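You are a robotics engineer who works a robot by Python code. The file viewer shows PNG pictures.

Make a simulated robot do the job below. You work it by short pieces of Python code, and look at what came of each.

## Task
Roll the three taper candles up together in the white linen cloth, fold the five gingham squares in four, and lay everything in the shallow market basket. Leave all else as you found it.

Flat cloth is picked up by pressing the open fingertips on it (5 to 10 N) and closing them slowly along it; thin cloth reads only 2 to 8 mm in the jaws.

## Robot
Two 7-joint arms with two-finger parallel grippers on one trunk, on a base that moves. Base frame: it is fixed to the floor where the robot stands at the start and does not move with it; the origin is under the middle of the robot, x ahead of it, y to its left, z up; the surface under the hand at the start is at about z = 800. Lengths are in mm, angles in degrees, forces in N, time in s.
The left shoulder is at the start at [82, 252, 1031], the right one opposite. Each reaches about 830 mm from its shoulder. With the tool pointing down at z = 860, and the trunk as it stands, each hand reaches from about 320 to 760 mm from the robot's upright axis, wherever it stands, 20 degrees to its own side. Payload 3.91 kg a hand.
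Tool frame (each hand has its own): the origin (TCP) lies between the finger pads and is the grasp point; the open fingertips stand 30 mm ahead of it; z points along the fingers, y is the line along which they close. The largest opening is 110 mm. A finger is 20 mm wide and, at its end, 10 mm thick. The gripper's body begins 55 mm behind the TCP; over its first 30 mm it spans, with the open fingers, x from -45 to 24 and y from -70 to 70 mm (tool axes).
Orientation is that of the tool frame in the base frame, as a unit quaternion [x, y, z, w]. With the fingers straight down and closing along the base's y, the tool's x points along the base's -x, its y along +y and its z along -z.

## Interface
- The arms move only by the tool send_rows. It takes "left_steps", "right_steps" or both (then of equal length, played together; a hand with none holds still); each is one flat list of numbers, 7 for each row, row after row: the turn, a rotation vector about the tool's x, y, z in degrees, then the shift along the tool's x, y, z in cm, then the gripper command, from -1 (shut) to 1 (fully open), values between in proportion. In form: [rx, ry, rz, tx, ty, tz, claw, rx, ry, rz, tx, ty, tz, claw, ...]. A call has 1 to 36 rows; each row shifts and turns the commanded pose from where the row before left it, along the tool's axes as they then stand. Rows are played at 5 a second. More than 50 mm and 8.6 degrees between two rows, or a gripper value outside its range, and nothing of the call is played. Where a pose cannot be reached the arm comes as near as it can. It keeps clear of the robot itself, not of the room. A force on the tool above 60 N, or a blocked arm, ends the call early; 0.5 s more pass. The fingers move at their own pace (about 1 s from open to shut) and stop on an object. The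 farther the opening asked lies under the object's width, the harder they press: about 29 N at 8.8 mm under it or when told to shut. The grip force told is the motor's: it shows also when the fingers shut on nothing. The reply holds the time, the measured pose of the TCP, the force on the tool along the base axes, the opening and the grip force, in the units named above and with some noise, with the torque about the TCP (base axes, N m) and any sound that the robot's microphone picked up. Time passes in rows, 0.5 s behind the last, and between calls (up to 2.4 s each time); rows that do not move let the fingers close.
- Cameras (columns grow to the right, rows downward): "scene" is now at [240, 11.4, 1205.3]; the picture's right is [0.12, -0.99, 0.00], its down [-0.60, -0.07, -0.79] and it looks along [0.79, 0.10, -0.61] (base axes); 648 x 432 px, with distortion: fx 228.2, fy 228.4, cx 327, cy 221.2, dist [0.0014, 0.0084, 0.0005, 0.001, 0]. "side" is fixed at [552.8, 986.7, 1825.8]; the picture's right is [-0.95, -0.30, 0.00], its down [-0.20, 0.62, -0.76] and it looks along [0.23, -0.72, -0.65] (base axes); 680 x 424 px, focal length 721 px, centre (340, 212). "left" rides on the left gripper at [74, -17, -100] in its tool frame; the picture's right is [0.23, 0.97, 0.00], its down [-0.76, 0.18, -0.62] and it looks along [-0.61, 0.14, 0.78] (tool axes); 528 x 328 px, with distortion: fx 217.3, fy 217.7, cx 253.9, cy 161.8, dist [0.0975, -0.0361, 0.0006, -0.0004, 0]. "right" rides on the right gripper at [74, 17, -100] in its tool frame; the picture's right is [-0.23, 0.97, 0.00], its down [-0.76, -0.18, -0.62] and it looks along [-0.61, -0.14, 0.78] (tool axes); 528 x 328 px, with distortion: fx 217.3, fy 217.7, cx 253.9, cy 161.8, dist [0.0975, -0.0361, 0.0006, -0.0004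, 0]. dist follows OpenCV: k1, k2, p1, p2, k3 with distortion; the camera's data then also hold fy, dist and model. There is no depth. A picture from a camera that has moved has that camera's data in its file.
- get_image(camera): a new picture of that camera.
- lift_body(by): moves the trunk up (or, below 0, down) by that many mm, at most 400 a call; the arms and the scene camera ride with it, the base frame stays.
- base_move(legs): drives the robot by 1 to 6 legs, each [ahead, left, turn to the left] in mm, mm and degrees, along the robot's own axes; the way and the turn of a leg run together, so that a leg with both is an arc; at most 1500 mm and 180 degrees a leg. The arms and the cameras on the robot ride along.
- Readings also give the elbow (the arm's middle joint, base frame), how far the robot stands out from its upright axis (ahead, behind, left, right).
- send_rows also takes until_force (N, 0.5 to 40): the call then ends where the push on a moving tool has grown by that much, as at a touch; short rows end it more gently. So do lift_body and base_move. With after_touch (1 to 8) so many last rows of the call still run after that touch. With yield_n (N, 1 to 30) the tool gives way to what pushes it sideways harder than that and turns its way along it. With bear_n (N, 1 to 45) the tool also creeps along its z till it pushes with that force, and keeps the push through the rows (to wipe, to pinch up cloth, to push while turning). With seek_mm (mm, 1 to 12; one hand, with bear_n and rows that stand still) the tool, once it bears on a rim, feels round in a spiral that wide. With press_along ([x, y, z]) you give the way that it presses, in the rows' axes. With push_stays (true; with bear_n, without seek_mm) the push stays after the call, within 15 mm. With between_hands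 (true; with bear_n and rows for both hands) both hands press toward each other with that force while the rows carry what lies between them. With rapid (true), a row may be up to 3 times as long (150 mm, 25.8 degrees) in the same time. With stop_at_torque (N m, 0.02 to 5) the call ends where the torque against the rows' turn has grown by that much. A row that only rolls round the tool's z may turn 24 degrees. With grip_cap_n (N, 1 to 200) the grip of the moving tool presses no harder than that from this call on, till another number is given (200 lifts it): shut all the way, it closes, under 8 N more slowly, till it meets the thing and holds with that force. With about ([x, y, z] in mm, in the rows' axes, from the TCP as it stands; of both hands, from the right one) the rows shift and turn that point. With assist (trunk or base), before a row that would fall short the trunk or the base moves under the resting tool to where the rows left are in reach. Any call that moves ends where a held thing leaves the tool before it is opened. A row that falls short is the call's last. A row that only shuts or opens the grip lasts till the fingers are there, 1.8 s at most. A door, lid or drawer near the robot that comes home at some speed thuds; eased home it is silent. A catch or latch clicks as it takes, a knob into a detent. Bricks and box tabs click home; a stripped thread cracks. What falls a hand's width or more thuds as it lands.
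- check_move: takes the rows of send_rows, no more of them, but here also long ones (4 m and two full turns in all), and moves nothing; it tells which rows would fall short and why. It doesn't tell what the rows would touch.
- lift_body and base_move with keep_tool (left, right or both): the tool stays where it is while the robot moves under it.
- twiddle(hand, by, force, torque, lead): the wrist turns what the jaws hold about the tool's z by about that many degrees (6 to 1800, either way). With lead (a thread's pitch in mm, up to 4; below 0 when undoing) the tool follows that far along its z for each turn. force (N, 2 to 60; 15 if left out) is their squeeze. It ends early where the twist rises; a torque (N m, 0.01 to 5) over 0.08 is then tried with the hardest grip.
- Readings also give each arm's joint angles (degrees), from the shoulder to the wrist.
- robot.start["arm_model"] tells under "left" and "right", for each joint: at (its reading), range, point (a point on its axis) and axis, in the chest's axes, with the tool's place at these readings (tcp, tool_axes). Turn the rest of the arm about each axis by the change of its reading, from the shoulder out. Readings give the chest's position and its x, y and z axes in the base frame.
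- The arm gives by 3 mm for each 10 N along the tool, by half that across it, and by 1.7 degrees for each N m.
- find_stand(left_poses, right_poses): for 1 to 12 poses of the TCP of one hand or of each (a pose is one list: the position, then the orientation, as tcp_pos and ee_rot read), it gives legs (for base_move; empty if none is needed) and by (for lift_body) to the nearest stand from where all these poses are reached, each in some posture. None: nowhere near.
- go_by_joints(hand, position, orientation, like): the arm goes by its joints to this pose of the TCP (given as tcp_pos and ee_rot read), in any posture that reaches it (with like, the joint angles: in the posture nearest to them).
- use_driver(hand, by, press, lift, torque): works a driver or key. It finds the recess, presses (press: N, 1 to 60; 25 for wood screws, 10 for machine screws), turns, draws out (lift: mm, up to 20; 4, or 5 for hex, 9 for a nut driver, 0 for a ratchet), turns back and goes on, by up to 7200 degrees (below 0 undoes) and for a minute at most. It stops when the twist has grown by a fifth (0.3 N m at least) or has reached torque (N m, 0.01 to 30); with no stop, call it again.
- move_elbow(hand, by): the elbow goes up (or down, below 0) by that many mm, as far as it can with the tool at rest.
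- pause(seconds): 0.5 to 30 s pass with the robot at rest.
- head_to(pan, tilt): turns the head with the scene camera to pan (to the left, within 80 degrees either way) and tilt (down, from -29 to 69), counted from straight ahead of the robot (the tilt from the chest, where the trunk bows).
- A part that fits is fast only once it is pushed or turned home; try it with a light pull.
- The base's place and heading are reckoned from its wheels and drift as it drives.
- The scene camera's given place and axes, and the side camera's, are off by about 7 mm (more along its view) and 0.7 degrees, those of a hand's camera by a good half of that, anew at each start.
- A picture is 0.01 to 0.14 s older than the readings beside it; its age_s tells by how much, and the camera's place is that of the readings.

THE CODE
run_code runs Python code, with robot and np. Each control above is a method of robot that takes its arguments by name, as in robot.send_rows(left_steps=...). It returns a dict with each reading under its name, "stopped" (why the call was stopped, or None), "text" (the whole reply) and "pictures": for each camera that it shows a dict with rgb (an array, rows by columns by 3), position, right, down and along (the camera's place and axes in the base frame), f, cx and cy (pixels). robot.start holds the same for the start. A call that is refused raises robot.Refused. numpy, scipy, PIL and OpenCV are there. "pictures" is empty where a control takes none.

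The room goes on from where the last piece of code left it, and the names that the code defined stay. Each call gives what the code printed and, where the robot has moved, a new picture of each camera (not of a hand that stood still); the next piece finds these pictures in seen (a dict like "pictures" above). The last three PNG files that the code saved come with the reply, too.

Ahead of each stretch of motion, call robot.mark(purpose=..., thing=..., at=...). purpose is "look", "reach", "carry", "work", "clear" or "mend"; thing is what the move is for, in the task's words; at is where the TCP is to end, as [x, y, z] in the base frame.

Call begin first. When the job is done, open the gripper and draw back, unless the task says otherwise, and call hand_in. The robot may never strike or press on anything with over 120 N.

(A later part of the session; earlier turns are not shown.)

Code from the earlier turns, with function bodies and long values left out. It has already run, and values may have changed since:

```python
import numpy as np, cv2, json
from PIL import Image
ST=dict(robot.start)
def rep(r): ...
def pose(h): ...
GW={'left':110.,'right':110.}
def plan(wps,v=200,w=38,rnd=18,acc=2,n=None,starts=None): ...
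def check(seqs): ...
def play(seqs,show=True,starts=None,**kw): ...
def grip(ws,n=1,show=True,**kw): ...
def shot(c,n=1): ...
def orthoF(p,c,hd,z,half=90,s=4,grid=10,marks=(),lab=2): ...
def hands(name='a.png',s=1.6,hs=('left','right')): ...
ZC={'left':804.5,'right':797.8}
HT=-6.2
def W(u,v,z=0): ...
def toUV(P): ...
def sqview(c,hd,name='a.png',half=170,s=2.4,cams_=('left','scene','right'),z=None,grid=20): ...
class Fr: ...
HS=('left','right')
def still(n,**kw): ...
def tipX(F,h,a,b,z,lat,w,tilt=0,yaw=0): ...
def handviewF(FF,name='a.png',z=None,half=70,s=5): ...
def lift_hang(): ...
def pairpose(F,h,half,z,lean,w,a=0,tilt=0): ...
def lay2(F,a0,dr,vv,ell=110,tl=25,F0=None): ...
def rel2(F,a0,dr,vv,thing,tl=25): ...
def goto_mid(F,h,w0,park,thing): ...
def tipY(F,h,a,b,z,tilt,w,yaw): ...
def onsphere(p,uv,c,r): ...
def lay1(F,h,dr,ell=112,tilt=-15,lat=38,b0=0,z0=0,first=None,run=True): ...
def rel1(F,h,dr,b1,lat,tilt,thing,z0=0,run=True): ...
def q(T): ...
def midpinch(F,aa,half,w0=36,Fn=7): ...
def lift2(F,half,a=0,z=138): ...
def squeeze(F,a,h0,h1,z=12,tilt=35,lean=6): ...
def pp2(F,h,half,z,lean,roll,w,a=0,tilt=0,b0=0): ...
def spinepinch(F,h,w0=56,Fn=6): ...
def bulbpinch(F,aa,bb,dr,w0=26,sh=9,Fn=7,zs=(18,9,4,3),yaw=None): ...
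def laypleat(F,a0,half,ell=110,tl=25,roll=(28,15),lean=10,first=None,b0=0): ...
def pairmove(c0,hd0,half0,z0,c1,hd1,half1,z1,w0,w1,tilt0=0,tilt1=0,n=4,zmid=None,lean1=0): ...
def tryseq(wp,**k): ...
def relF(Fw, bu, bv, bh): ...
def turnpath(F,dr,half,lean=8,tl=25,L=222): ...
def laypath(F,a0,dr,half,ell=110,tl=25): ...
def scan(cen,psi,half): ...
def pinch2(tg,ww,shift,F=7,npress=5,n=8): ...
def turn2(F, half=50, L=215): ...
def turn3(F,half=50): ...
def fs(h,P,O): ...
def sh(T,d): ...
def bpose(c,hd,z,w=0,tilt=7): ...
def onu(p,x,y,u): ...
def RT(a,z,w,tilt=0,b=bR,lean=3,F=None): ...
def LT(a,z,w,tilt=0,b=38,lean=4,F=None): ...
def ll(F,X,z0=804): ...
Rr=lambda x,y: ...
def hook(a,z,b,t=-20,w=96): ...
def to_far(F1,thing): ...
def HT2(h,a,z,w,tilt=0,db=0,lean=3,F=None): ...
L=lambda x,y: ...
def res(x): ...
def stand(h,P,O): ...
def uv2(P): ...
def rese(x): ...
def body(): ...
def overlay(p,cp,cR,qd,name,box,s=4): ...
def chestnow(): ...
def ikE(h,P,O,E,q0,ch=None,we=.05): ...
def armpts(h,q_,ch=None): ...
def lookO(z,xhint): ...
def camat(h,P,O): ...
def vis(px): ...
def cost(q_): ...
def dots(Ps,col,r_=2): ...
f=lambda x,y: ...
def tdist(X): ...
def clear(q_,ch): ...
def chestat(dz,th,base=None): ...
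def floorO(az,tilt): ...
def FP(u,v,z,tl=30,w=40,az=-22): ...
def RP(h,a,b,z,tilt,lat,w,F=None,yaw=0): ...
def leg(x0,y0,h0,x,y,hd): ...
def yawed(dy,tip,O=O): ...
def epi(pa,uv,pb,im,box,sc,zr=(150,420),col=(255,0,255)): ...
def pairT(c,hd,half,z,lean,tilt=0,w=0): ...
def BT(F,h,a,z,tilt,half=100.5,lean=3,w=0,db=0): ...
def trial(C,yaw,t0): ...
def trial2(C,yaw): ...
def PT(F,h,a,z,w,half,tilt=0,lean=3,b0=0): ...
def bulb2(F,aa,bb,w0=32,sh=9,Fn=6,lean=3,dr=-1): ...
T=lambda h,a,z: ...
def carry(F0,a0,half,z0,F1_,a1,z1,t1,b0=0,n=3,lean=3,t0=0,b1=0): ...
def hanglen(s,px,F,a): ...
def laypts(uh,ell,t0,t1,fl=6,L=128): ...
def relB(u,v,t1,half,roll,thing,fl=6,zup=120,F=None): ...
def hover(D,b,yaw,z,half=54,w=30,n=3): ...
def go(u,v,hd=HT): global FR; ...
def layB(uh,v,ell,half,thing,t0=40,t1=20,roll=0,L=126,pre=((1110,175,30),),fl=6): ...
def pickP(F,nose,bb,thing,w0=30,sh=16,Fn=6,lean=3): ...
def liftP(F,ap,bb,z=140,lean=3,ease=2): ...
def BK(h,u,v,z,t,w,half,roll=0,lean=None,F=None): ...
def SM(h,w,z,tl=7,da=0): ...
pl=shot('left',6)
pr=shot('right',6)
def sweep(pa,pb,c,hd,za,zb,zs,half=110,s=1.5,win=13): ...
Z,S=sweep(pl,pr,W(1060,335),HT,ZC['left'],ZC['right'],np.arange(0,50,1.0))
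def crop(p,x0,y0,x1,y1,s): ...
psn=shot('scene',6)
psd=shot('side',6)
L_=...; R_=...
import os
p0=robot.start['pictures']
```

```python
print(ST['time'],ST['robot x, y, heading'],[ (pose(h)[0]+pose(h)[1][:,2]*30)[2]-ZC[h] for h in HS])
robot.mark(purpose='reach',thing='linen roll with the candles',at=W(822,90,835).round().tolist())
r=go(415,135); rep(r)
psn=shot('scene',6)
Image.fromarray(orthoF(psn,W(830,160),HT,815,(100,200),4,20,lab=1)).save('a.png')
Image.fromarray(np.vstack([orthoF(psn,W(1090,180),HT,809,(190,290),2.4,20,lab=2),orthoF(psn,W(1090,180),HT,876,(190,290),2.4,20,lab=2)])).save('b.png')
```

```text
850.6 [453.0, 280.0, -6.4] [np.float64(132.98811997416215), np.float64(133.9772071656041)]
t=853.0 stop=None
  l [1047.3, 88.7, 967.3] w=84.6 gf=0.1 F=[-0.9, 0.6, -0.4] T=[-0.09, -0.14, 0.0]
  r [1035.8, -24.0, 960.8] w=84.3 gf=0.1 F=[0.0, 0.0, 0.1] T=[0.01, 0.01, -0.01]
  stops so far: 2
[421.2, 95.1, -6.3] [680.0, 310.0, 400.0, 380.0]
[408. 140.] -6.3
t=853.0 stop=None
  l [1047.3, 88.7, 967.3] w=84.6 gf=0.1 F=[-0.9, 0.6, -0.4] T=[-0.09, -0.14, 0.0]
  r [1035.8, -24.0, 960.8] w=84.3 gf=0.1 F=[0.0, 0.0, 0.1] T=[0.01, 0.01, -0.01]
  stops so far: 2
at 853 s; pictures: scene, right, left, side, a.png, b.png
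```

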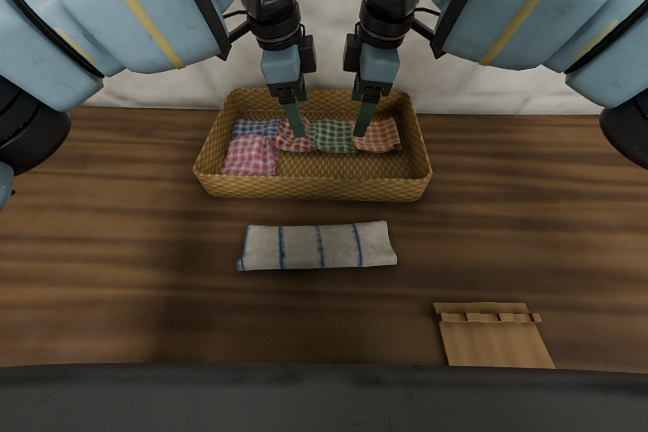

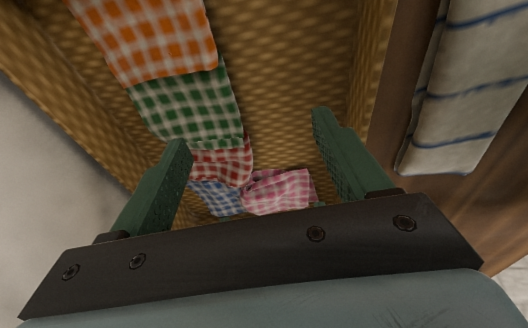

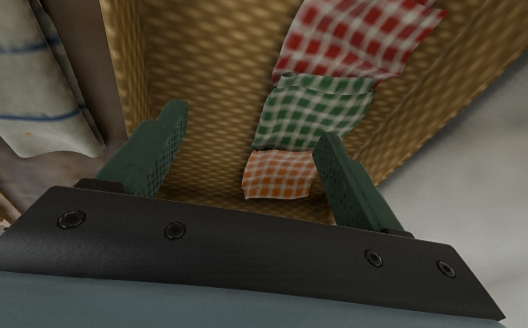

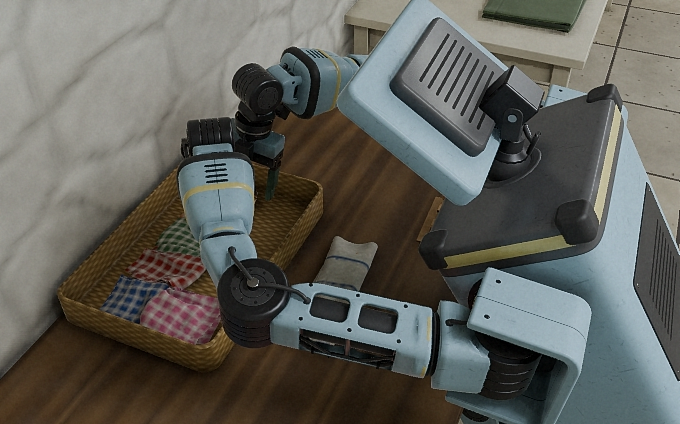

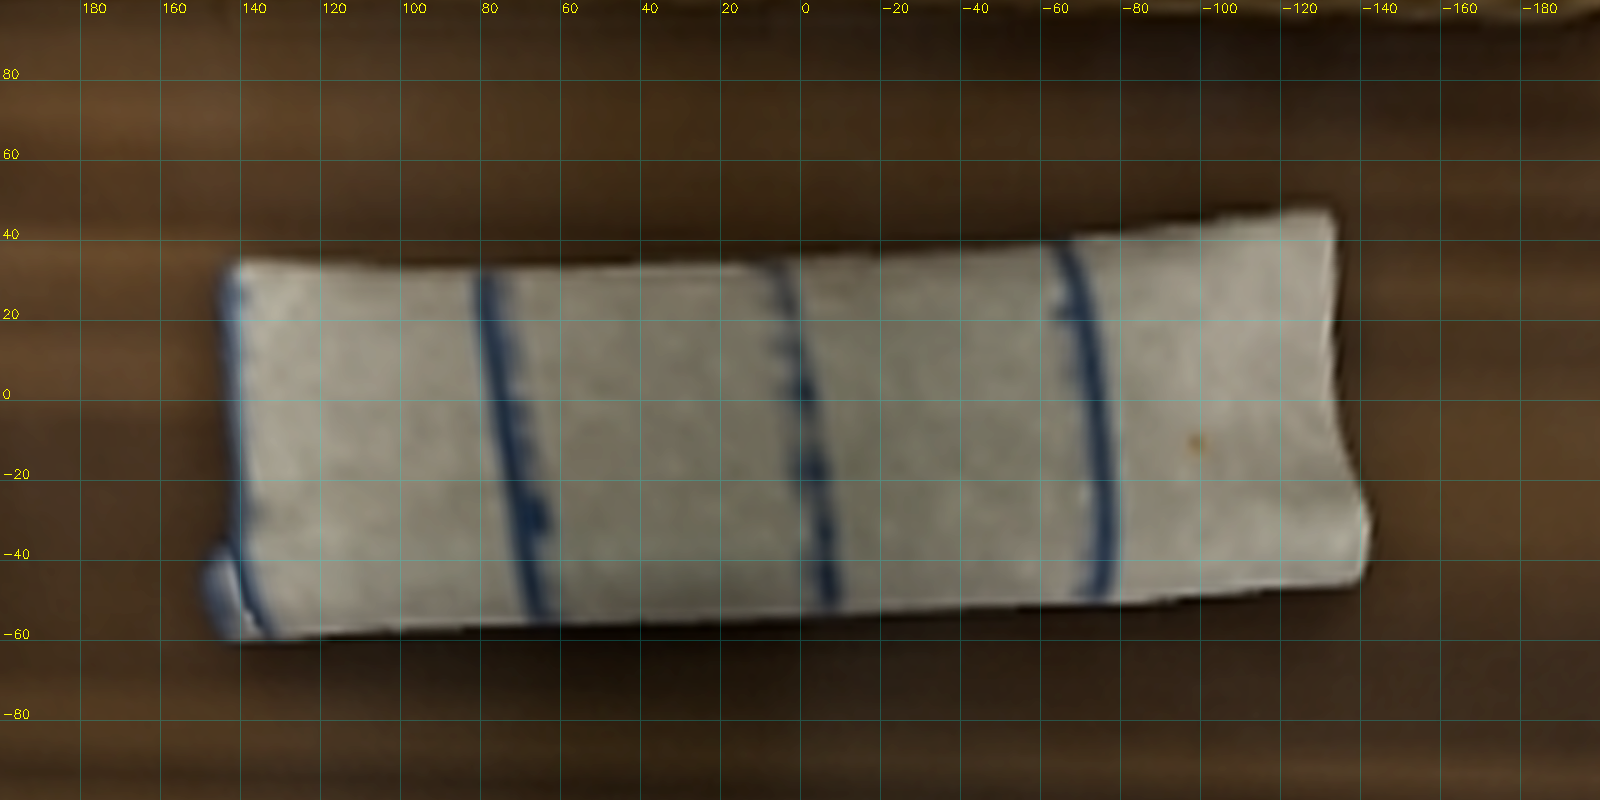

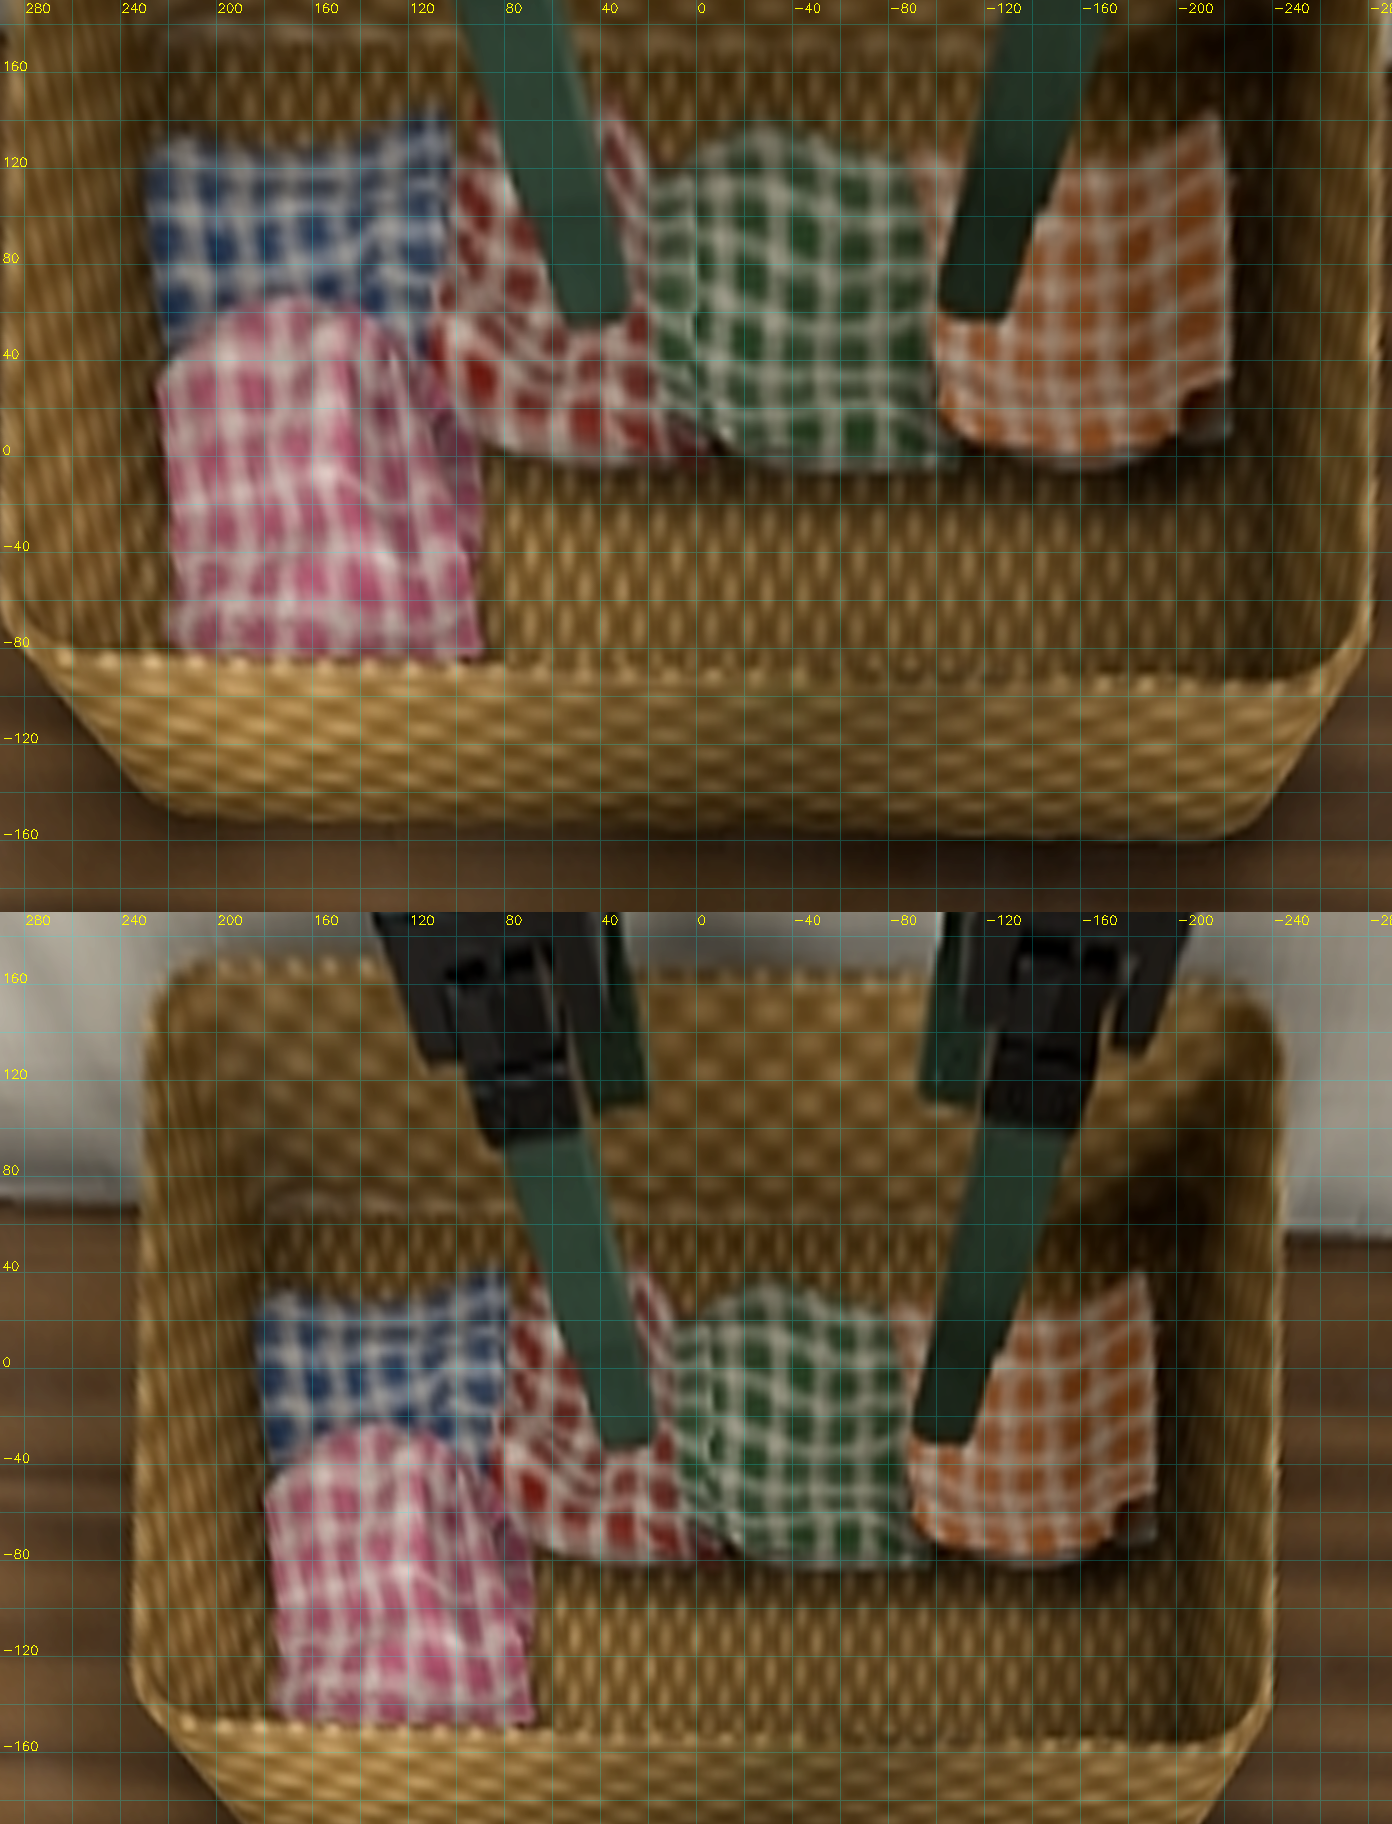

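```python
FRo=Fr(W(824,163),HT+2.6)
def RL(F,h,a,z,w,half=60,tilt=0,b0=0): return pp2(F,h,half,z,0,0,w,a=a,tilt=tilt,b0=b0)
wp={h:[RL(FRo,h,60,125,105),RL(FRo,h,8,100,110),RL(FRo,h,0,52,110)] for h in HS}
sq=plan(wp,v=[170,150,110],rnd=25); c=check(sq); print(c[:300],len(sq['left']))
if 'every row' in c:
    robot.mark(purpose='reach',thing='linen roll with the candles',at=RL(FRo,'right',0,1,110)[0].round().tolist())
    play(sq)
    hands('a.png',1.8)
    ps=sqview(FRo.P(0,0),FRo.hd,'b.png',half=160,s=2,z={'left':818,'right':812,'scene':815,'side':815})
```

```text
every row is in reach 10
t=855.3 stop=None
  l [840.2, 132.8, 885.8] w=109.6 gf=0.1 F=[-0.9, 0.0, -0.3] T=[0.01, -0.12, -0.02]
  r [832.9, 12.1, 879.4] w=110.1 gf=0.0 F=[-0.3, 0.0, 0.2] T=[0.01, -0.04, 0.0]
  left joints allow a turn about the tool's z of: [170.0, -170.0]
  right joints allow a turn about the tool's z of: [170.0, -170.0]
  stops so far: 2
at 855 s; pictures: scene, right, left, side, a.png, b.png
```

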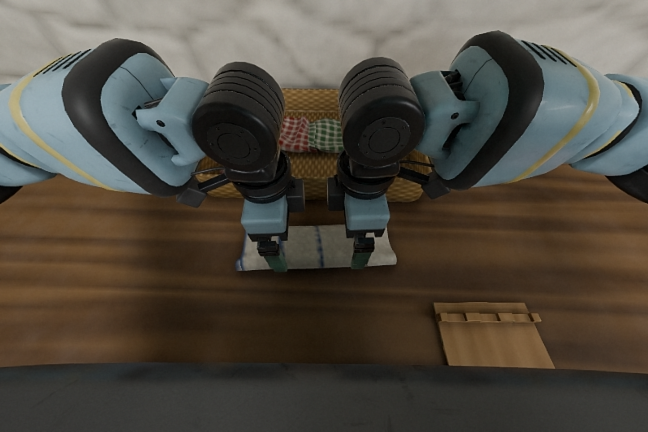

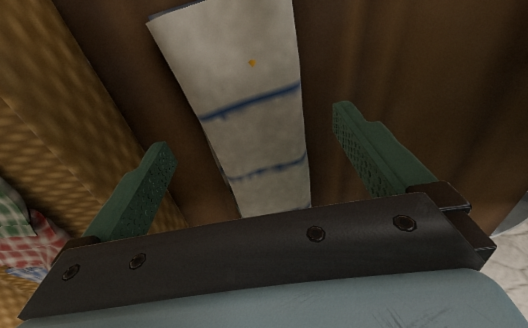

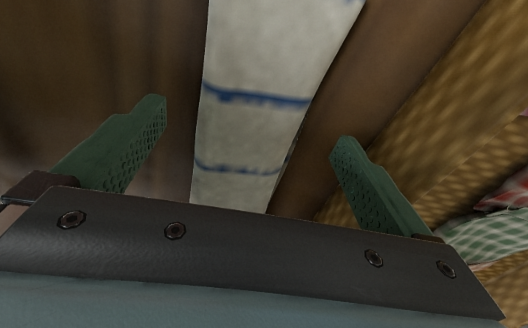

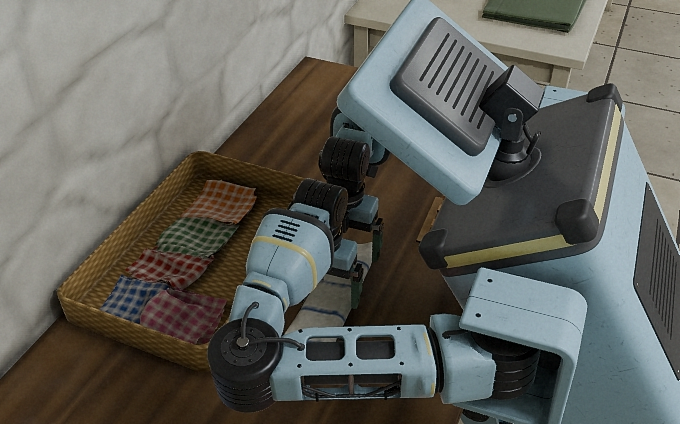

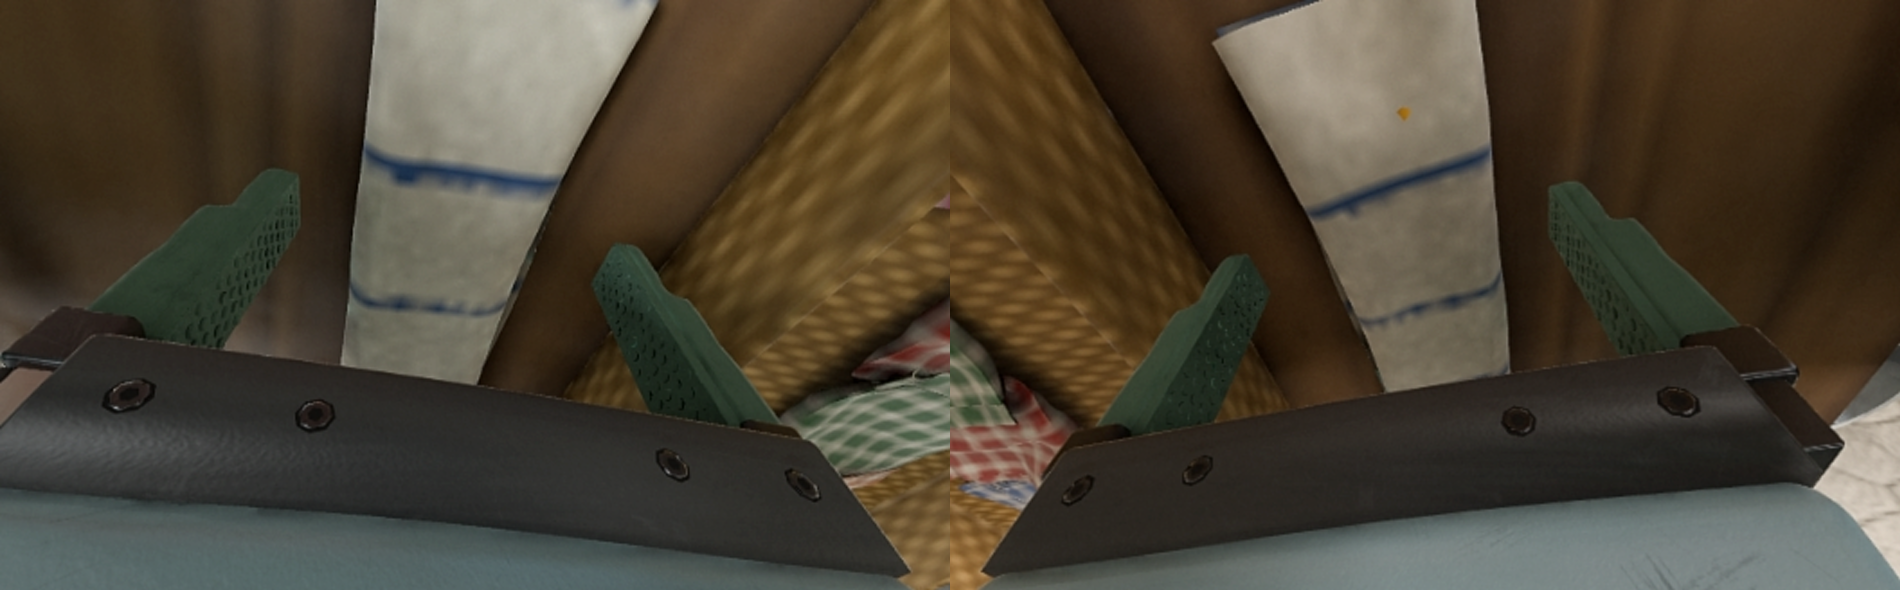

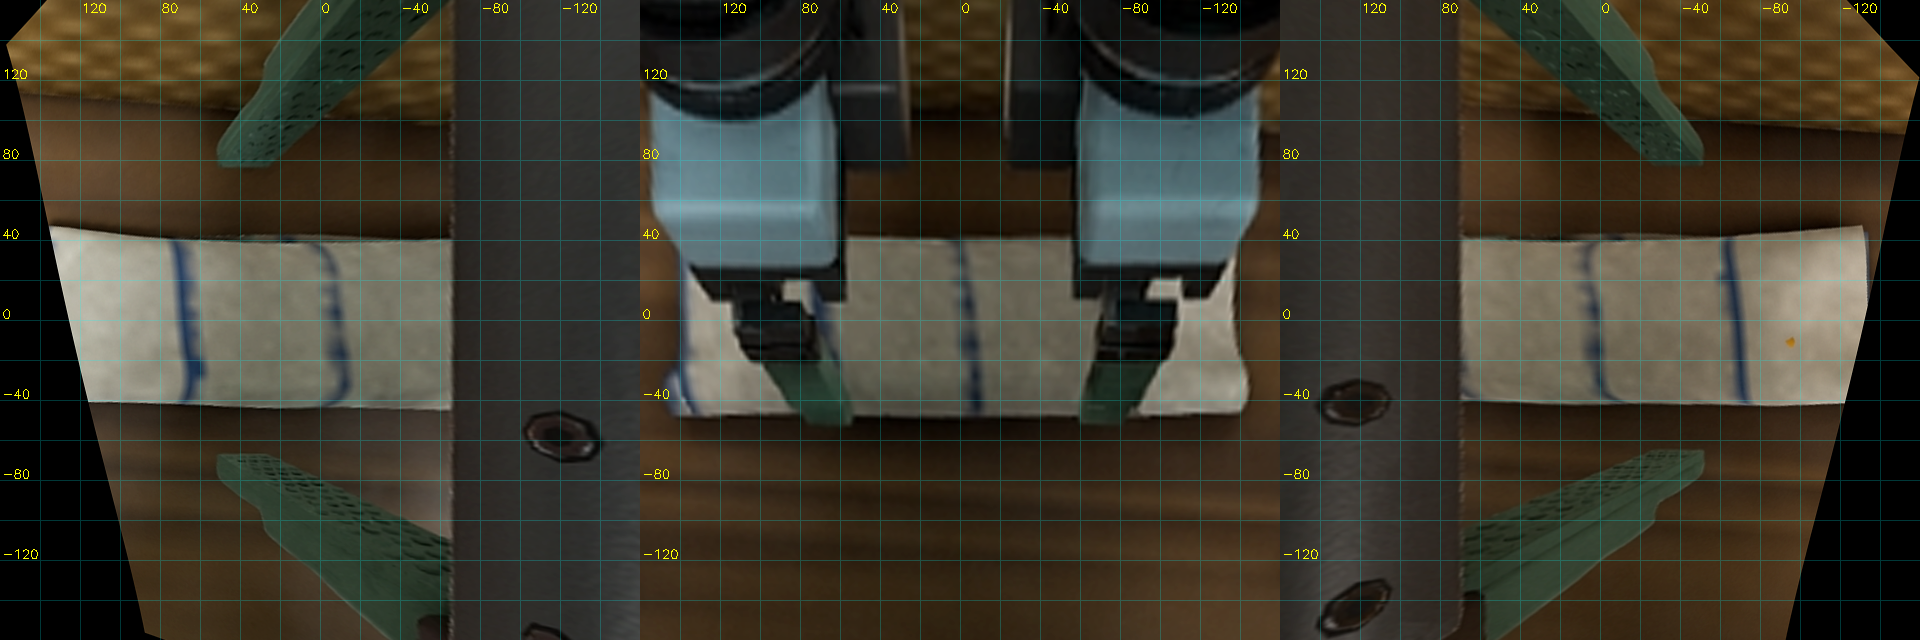

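```python
wp={h:[RL(FRo,h,0,10,110),RL(FRo,h,0,1.0,108)] for h in HS}
sq=plan(wp,v=[80,25],rnd=12); c=check(sq); print(c[:300],len(sq['left']))
if 'every row' in c:
    r=play(sq,grip_cap_n=12)
    if not r['stopped'] and max(ST[h+'_wrist_force'][2] for h in HS)<8:
        ws=[102,96,90,85,80,76,72,68,64,60,56,56]
        r=grip({h:ws for h in HS},grip_cap_n=12)
    hands('a.png',1.8)
    ps=sqview(FRo.P(0,0),FRo.hd,'b.png',half=160,s=2,z={'left':818,'right':812,'scene':815,'side':815})
```

```text
every row is in reach 6
t=856.9 stop=None
  l [840.6, 132.3, 835.9] w=109.6 gf=0.0 F=[-0.5, -0.1, -0.2] T=[0.03, -0.08, -0.01]
  r [832.9, 12.8, 829.3] w=110.1 gf=0.0 F=[-0.2, 0.0, -0.1] T=[0.0, -0.03, 0.0]
  left joints allow a turn about the tool's z of: [170.0, -170.0]
  right joints allow a turn about the tool's z of: [170.0, -170.0]
  stops so far: 2
t=861.9 stop=None
  l [840.5, 132.4, 836.1] w=69.0 gf=11.1 F=[-0.9, 0.2, -0.3] T=[-0.01, -0.1, 0.0]
  r [832.8, 12.8, 829.6] w=69.4 gf=11.2 F=[0.3, -0.3, 0.4] T=[0.04, 0.02, -0.01]
  left_mean force: [-0.84, 0.07, -0.22]
  right_mean force: [0.03, -0.25, 0.22]
  left joints allow a turn about the tool's z of: [170.0, -170.0]
  right joints allow a turn about the tool's z of: [170.0, -170.0]
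  stops so far: 2
at 862 s; pictures: scene, right, left, side, a.png, b.png
```

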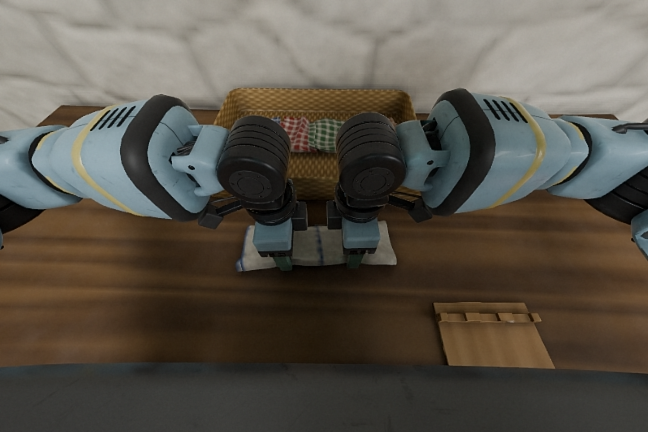

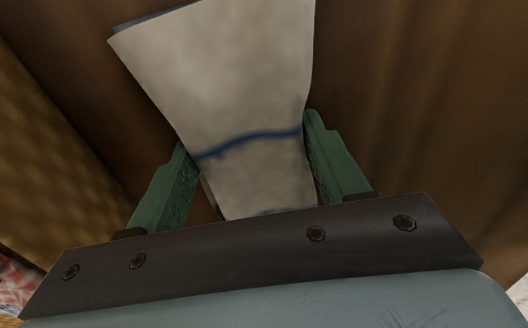

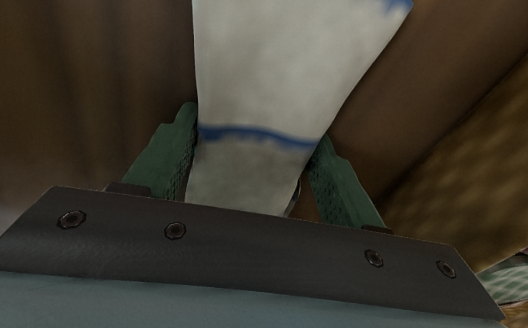

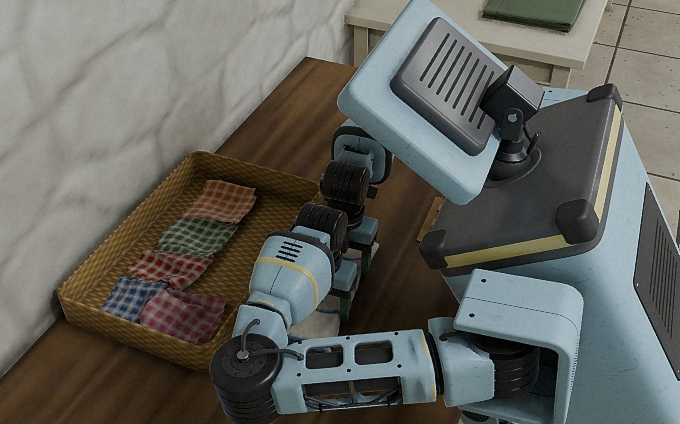

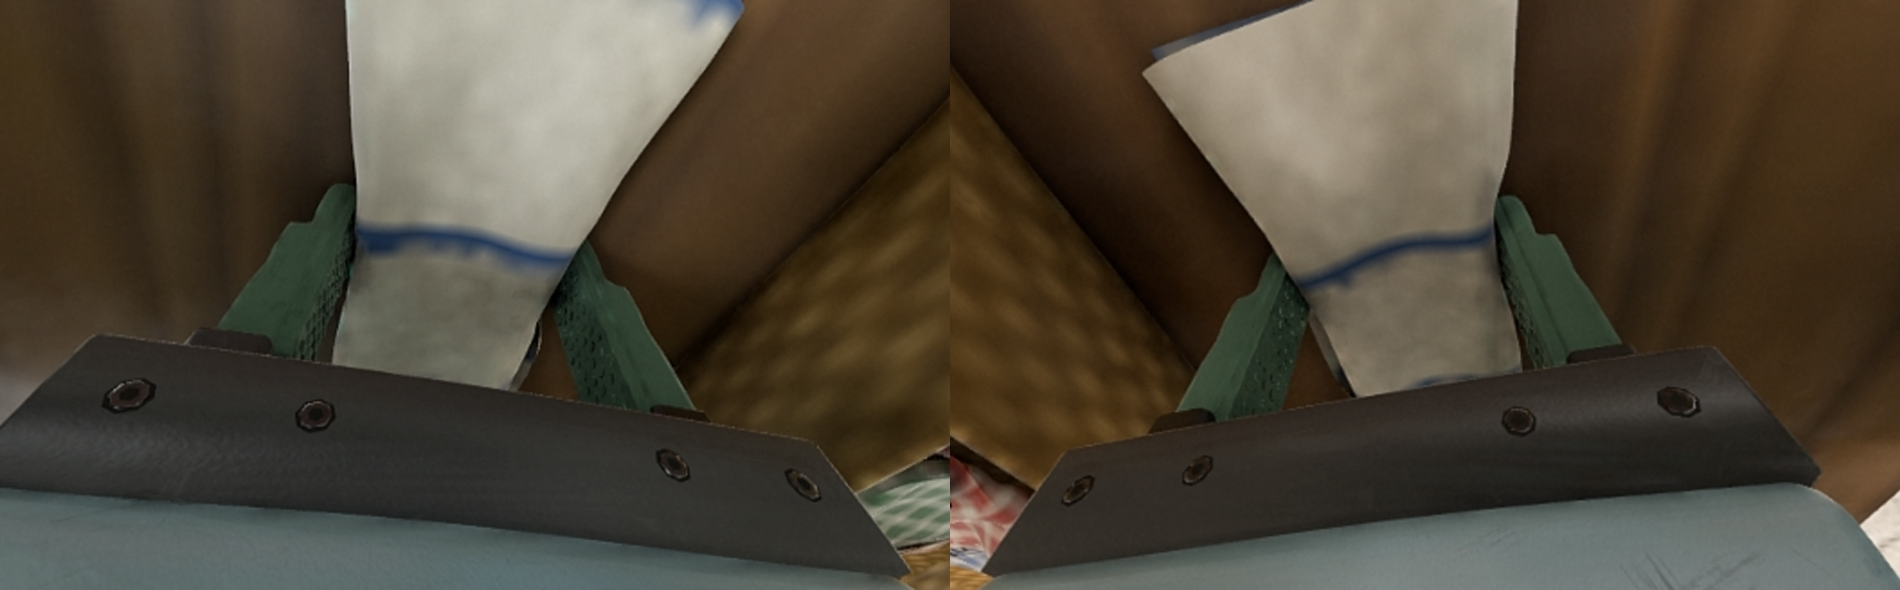

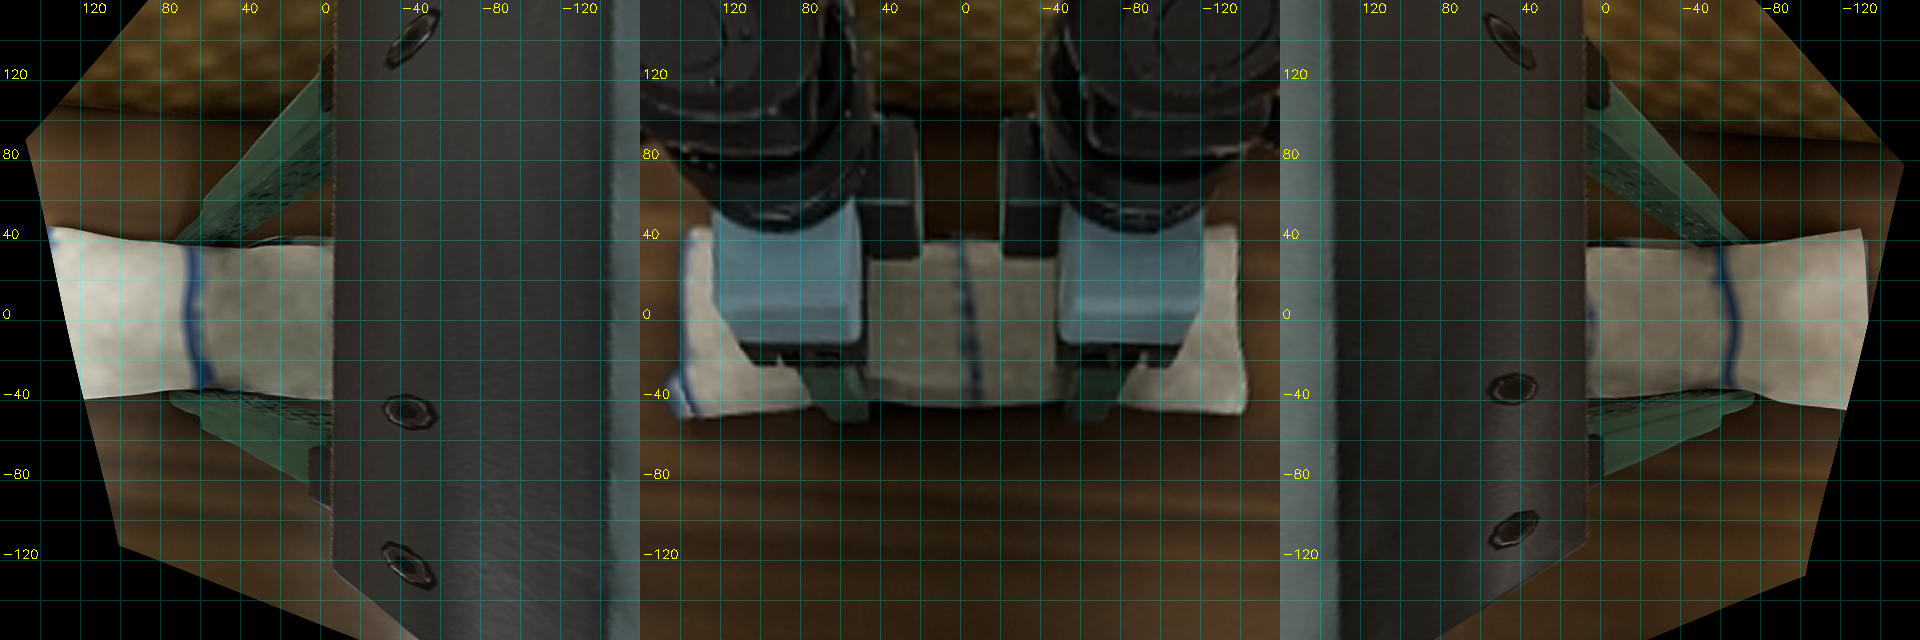

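```python
FT_=Fr(W(1003,112),HT-1.2)
robot.mark(purpose='carry',thing='linen roll with the candles, into the basket',at=RL(FT_,'right',0,8,0)[0].round().tolist())
GW['left']=GW['right']=0
wp={h:[RL(FRo,h,0,15,0),RL(FRo,h,-3,55,0)] for h in HS}
sq=plan(wp,v=[35,70],rnd=15); c=check(sq); print(c[:300],len(sq['left']))
if 'every row' in c:
    r=play(sq,grip_cap_n=12)
    hands('a.png',1.8)
    psn=shot('scene',4); psd=shot('side',4)
    Image.fromarray(np.hstack([crop(psn,215,180,425,300,5),crop(psd,260,210,400,360,4)])).save('b.png')
```

```text
every row is in reach 6
t=863.7 stop=stopped in row 6 (left hand): the held thing left the tool; the commanded pose is now the measured one
  l [837.7, 132.8, 885.5] w=43.2 gf=0.1 F=[-0.7, 0.3, -0.3] T=[-0.04, -0.11, -0.01]
  r [830.8, 14.0, 877.8] w=43.5 gf=0.1 F=[-0.1, -0.1, 0.2] T=[0.03, -0.01, -0.01]
  left joints allow a turn about the tool's z of: [170.0, -170.0]
  right joints allow a turn about the tool's z of: [170.0, -170.0]
  stops so far: 2
  stopped in row 6 (left hand): the held thing left the tool; the commanded pose is now the measured one
at 865 s; pictures: scene, right, left, side, a.png, b.png
```

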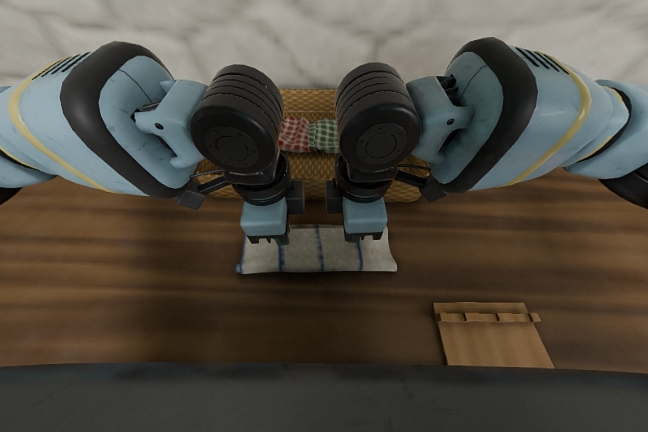

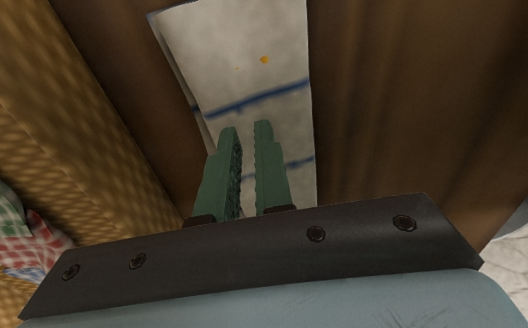

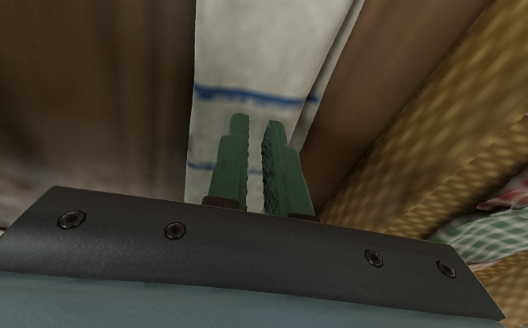

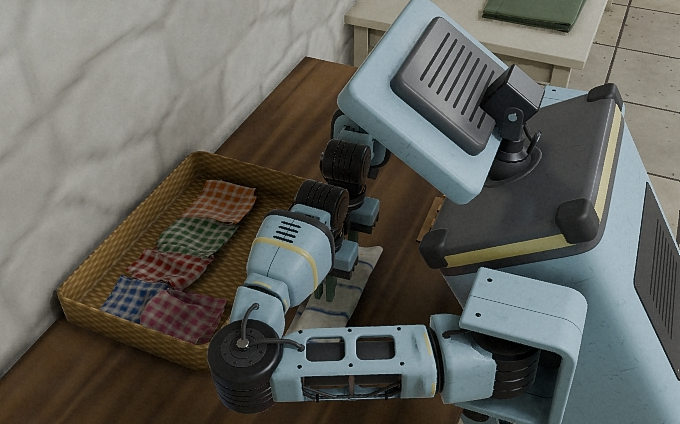

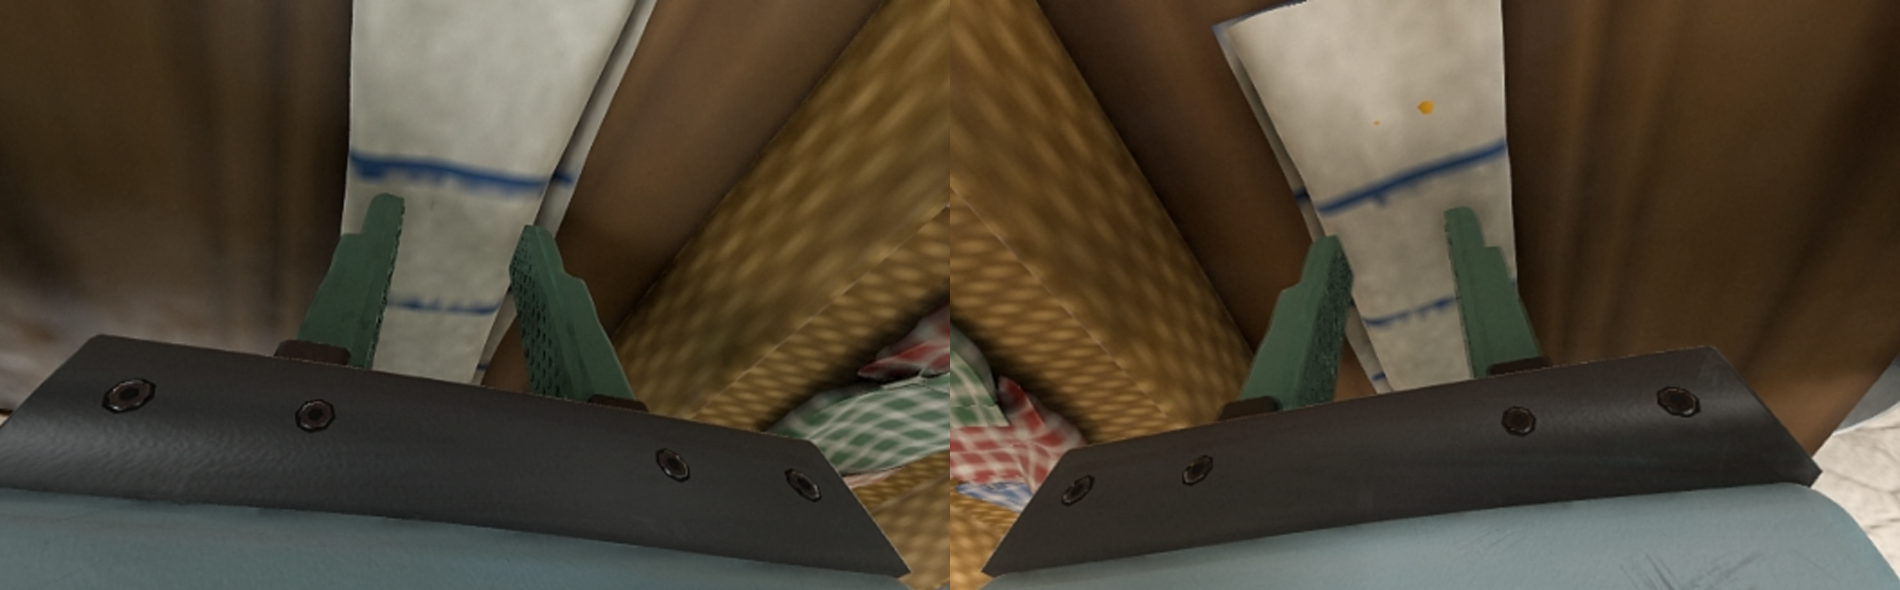

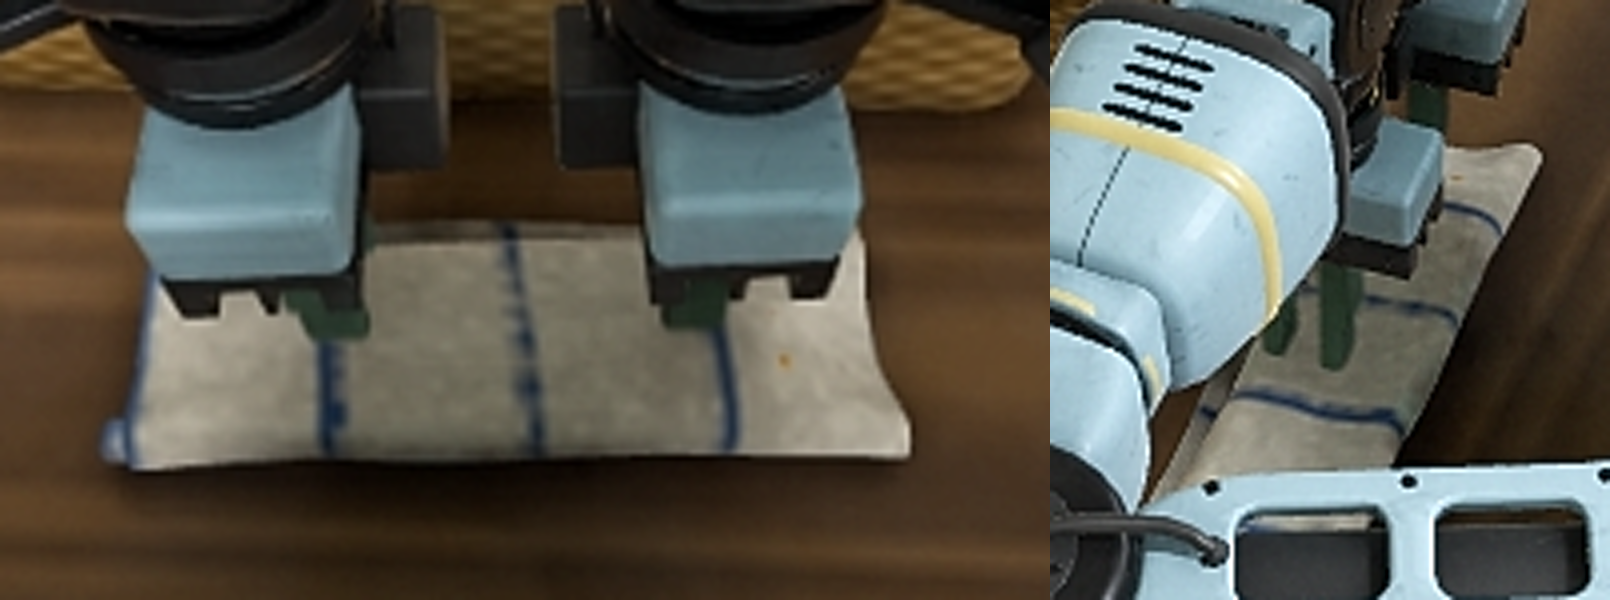

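```python
r=robot.get_image(camera='scene'); print({k:v for k,v in r.items() if 'width' in k})
ps={k:shot(k,5) for k in ('left','right','scene')}
ims=[]
for zz in (1,14):
    ims.append(np.hstack([orthoF(ps[k],FRo.P(0,0),FRo.hd,{'left':ZC['left'],'right':ZC['right'],'scene':801.5}[k]+zz,(75,160),2,10,lab=2) for k in ('left','scene','right')]))
Image.fromarray(np.vstack(ims)).save('a.png')
hands('b.png',1.8)
```

```text
{}
at 866 s; pictures: a.png, b.png
```

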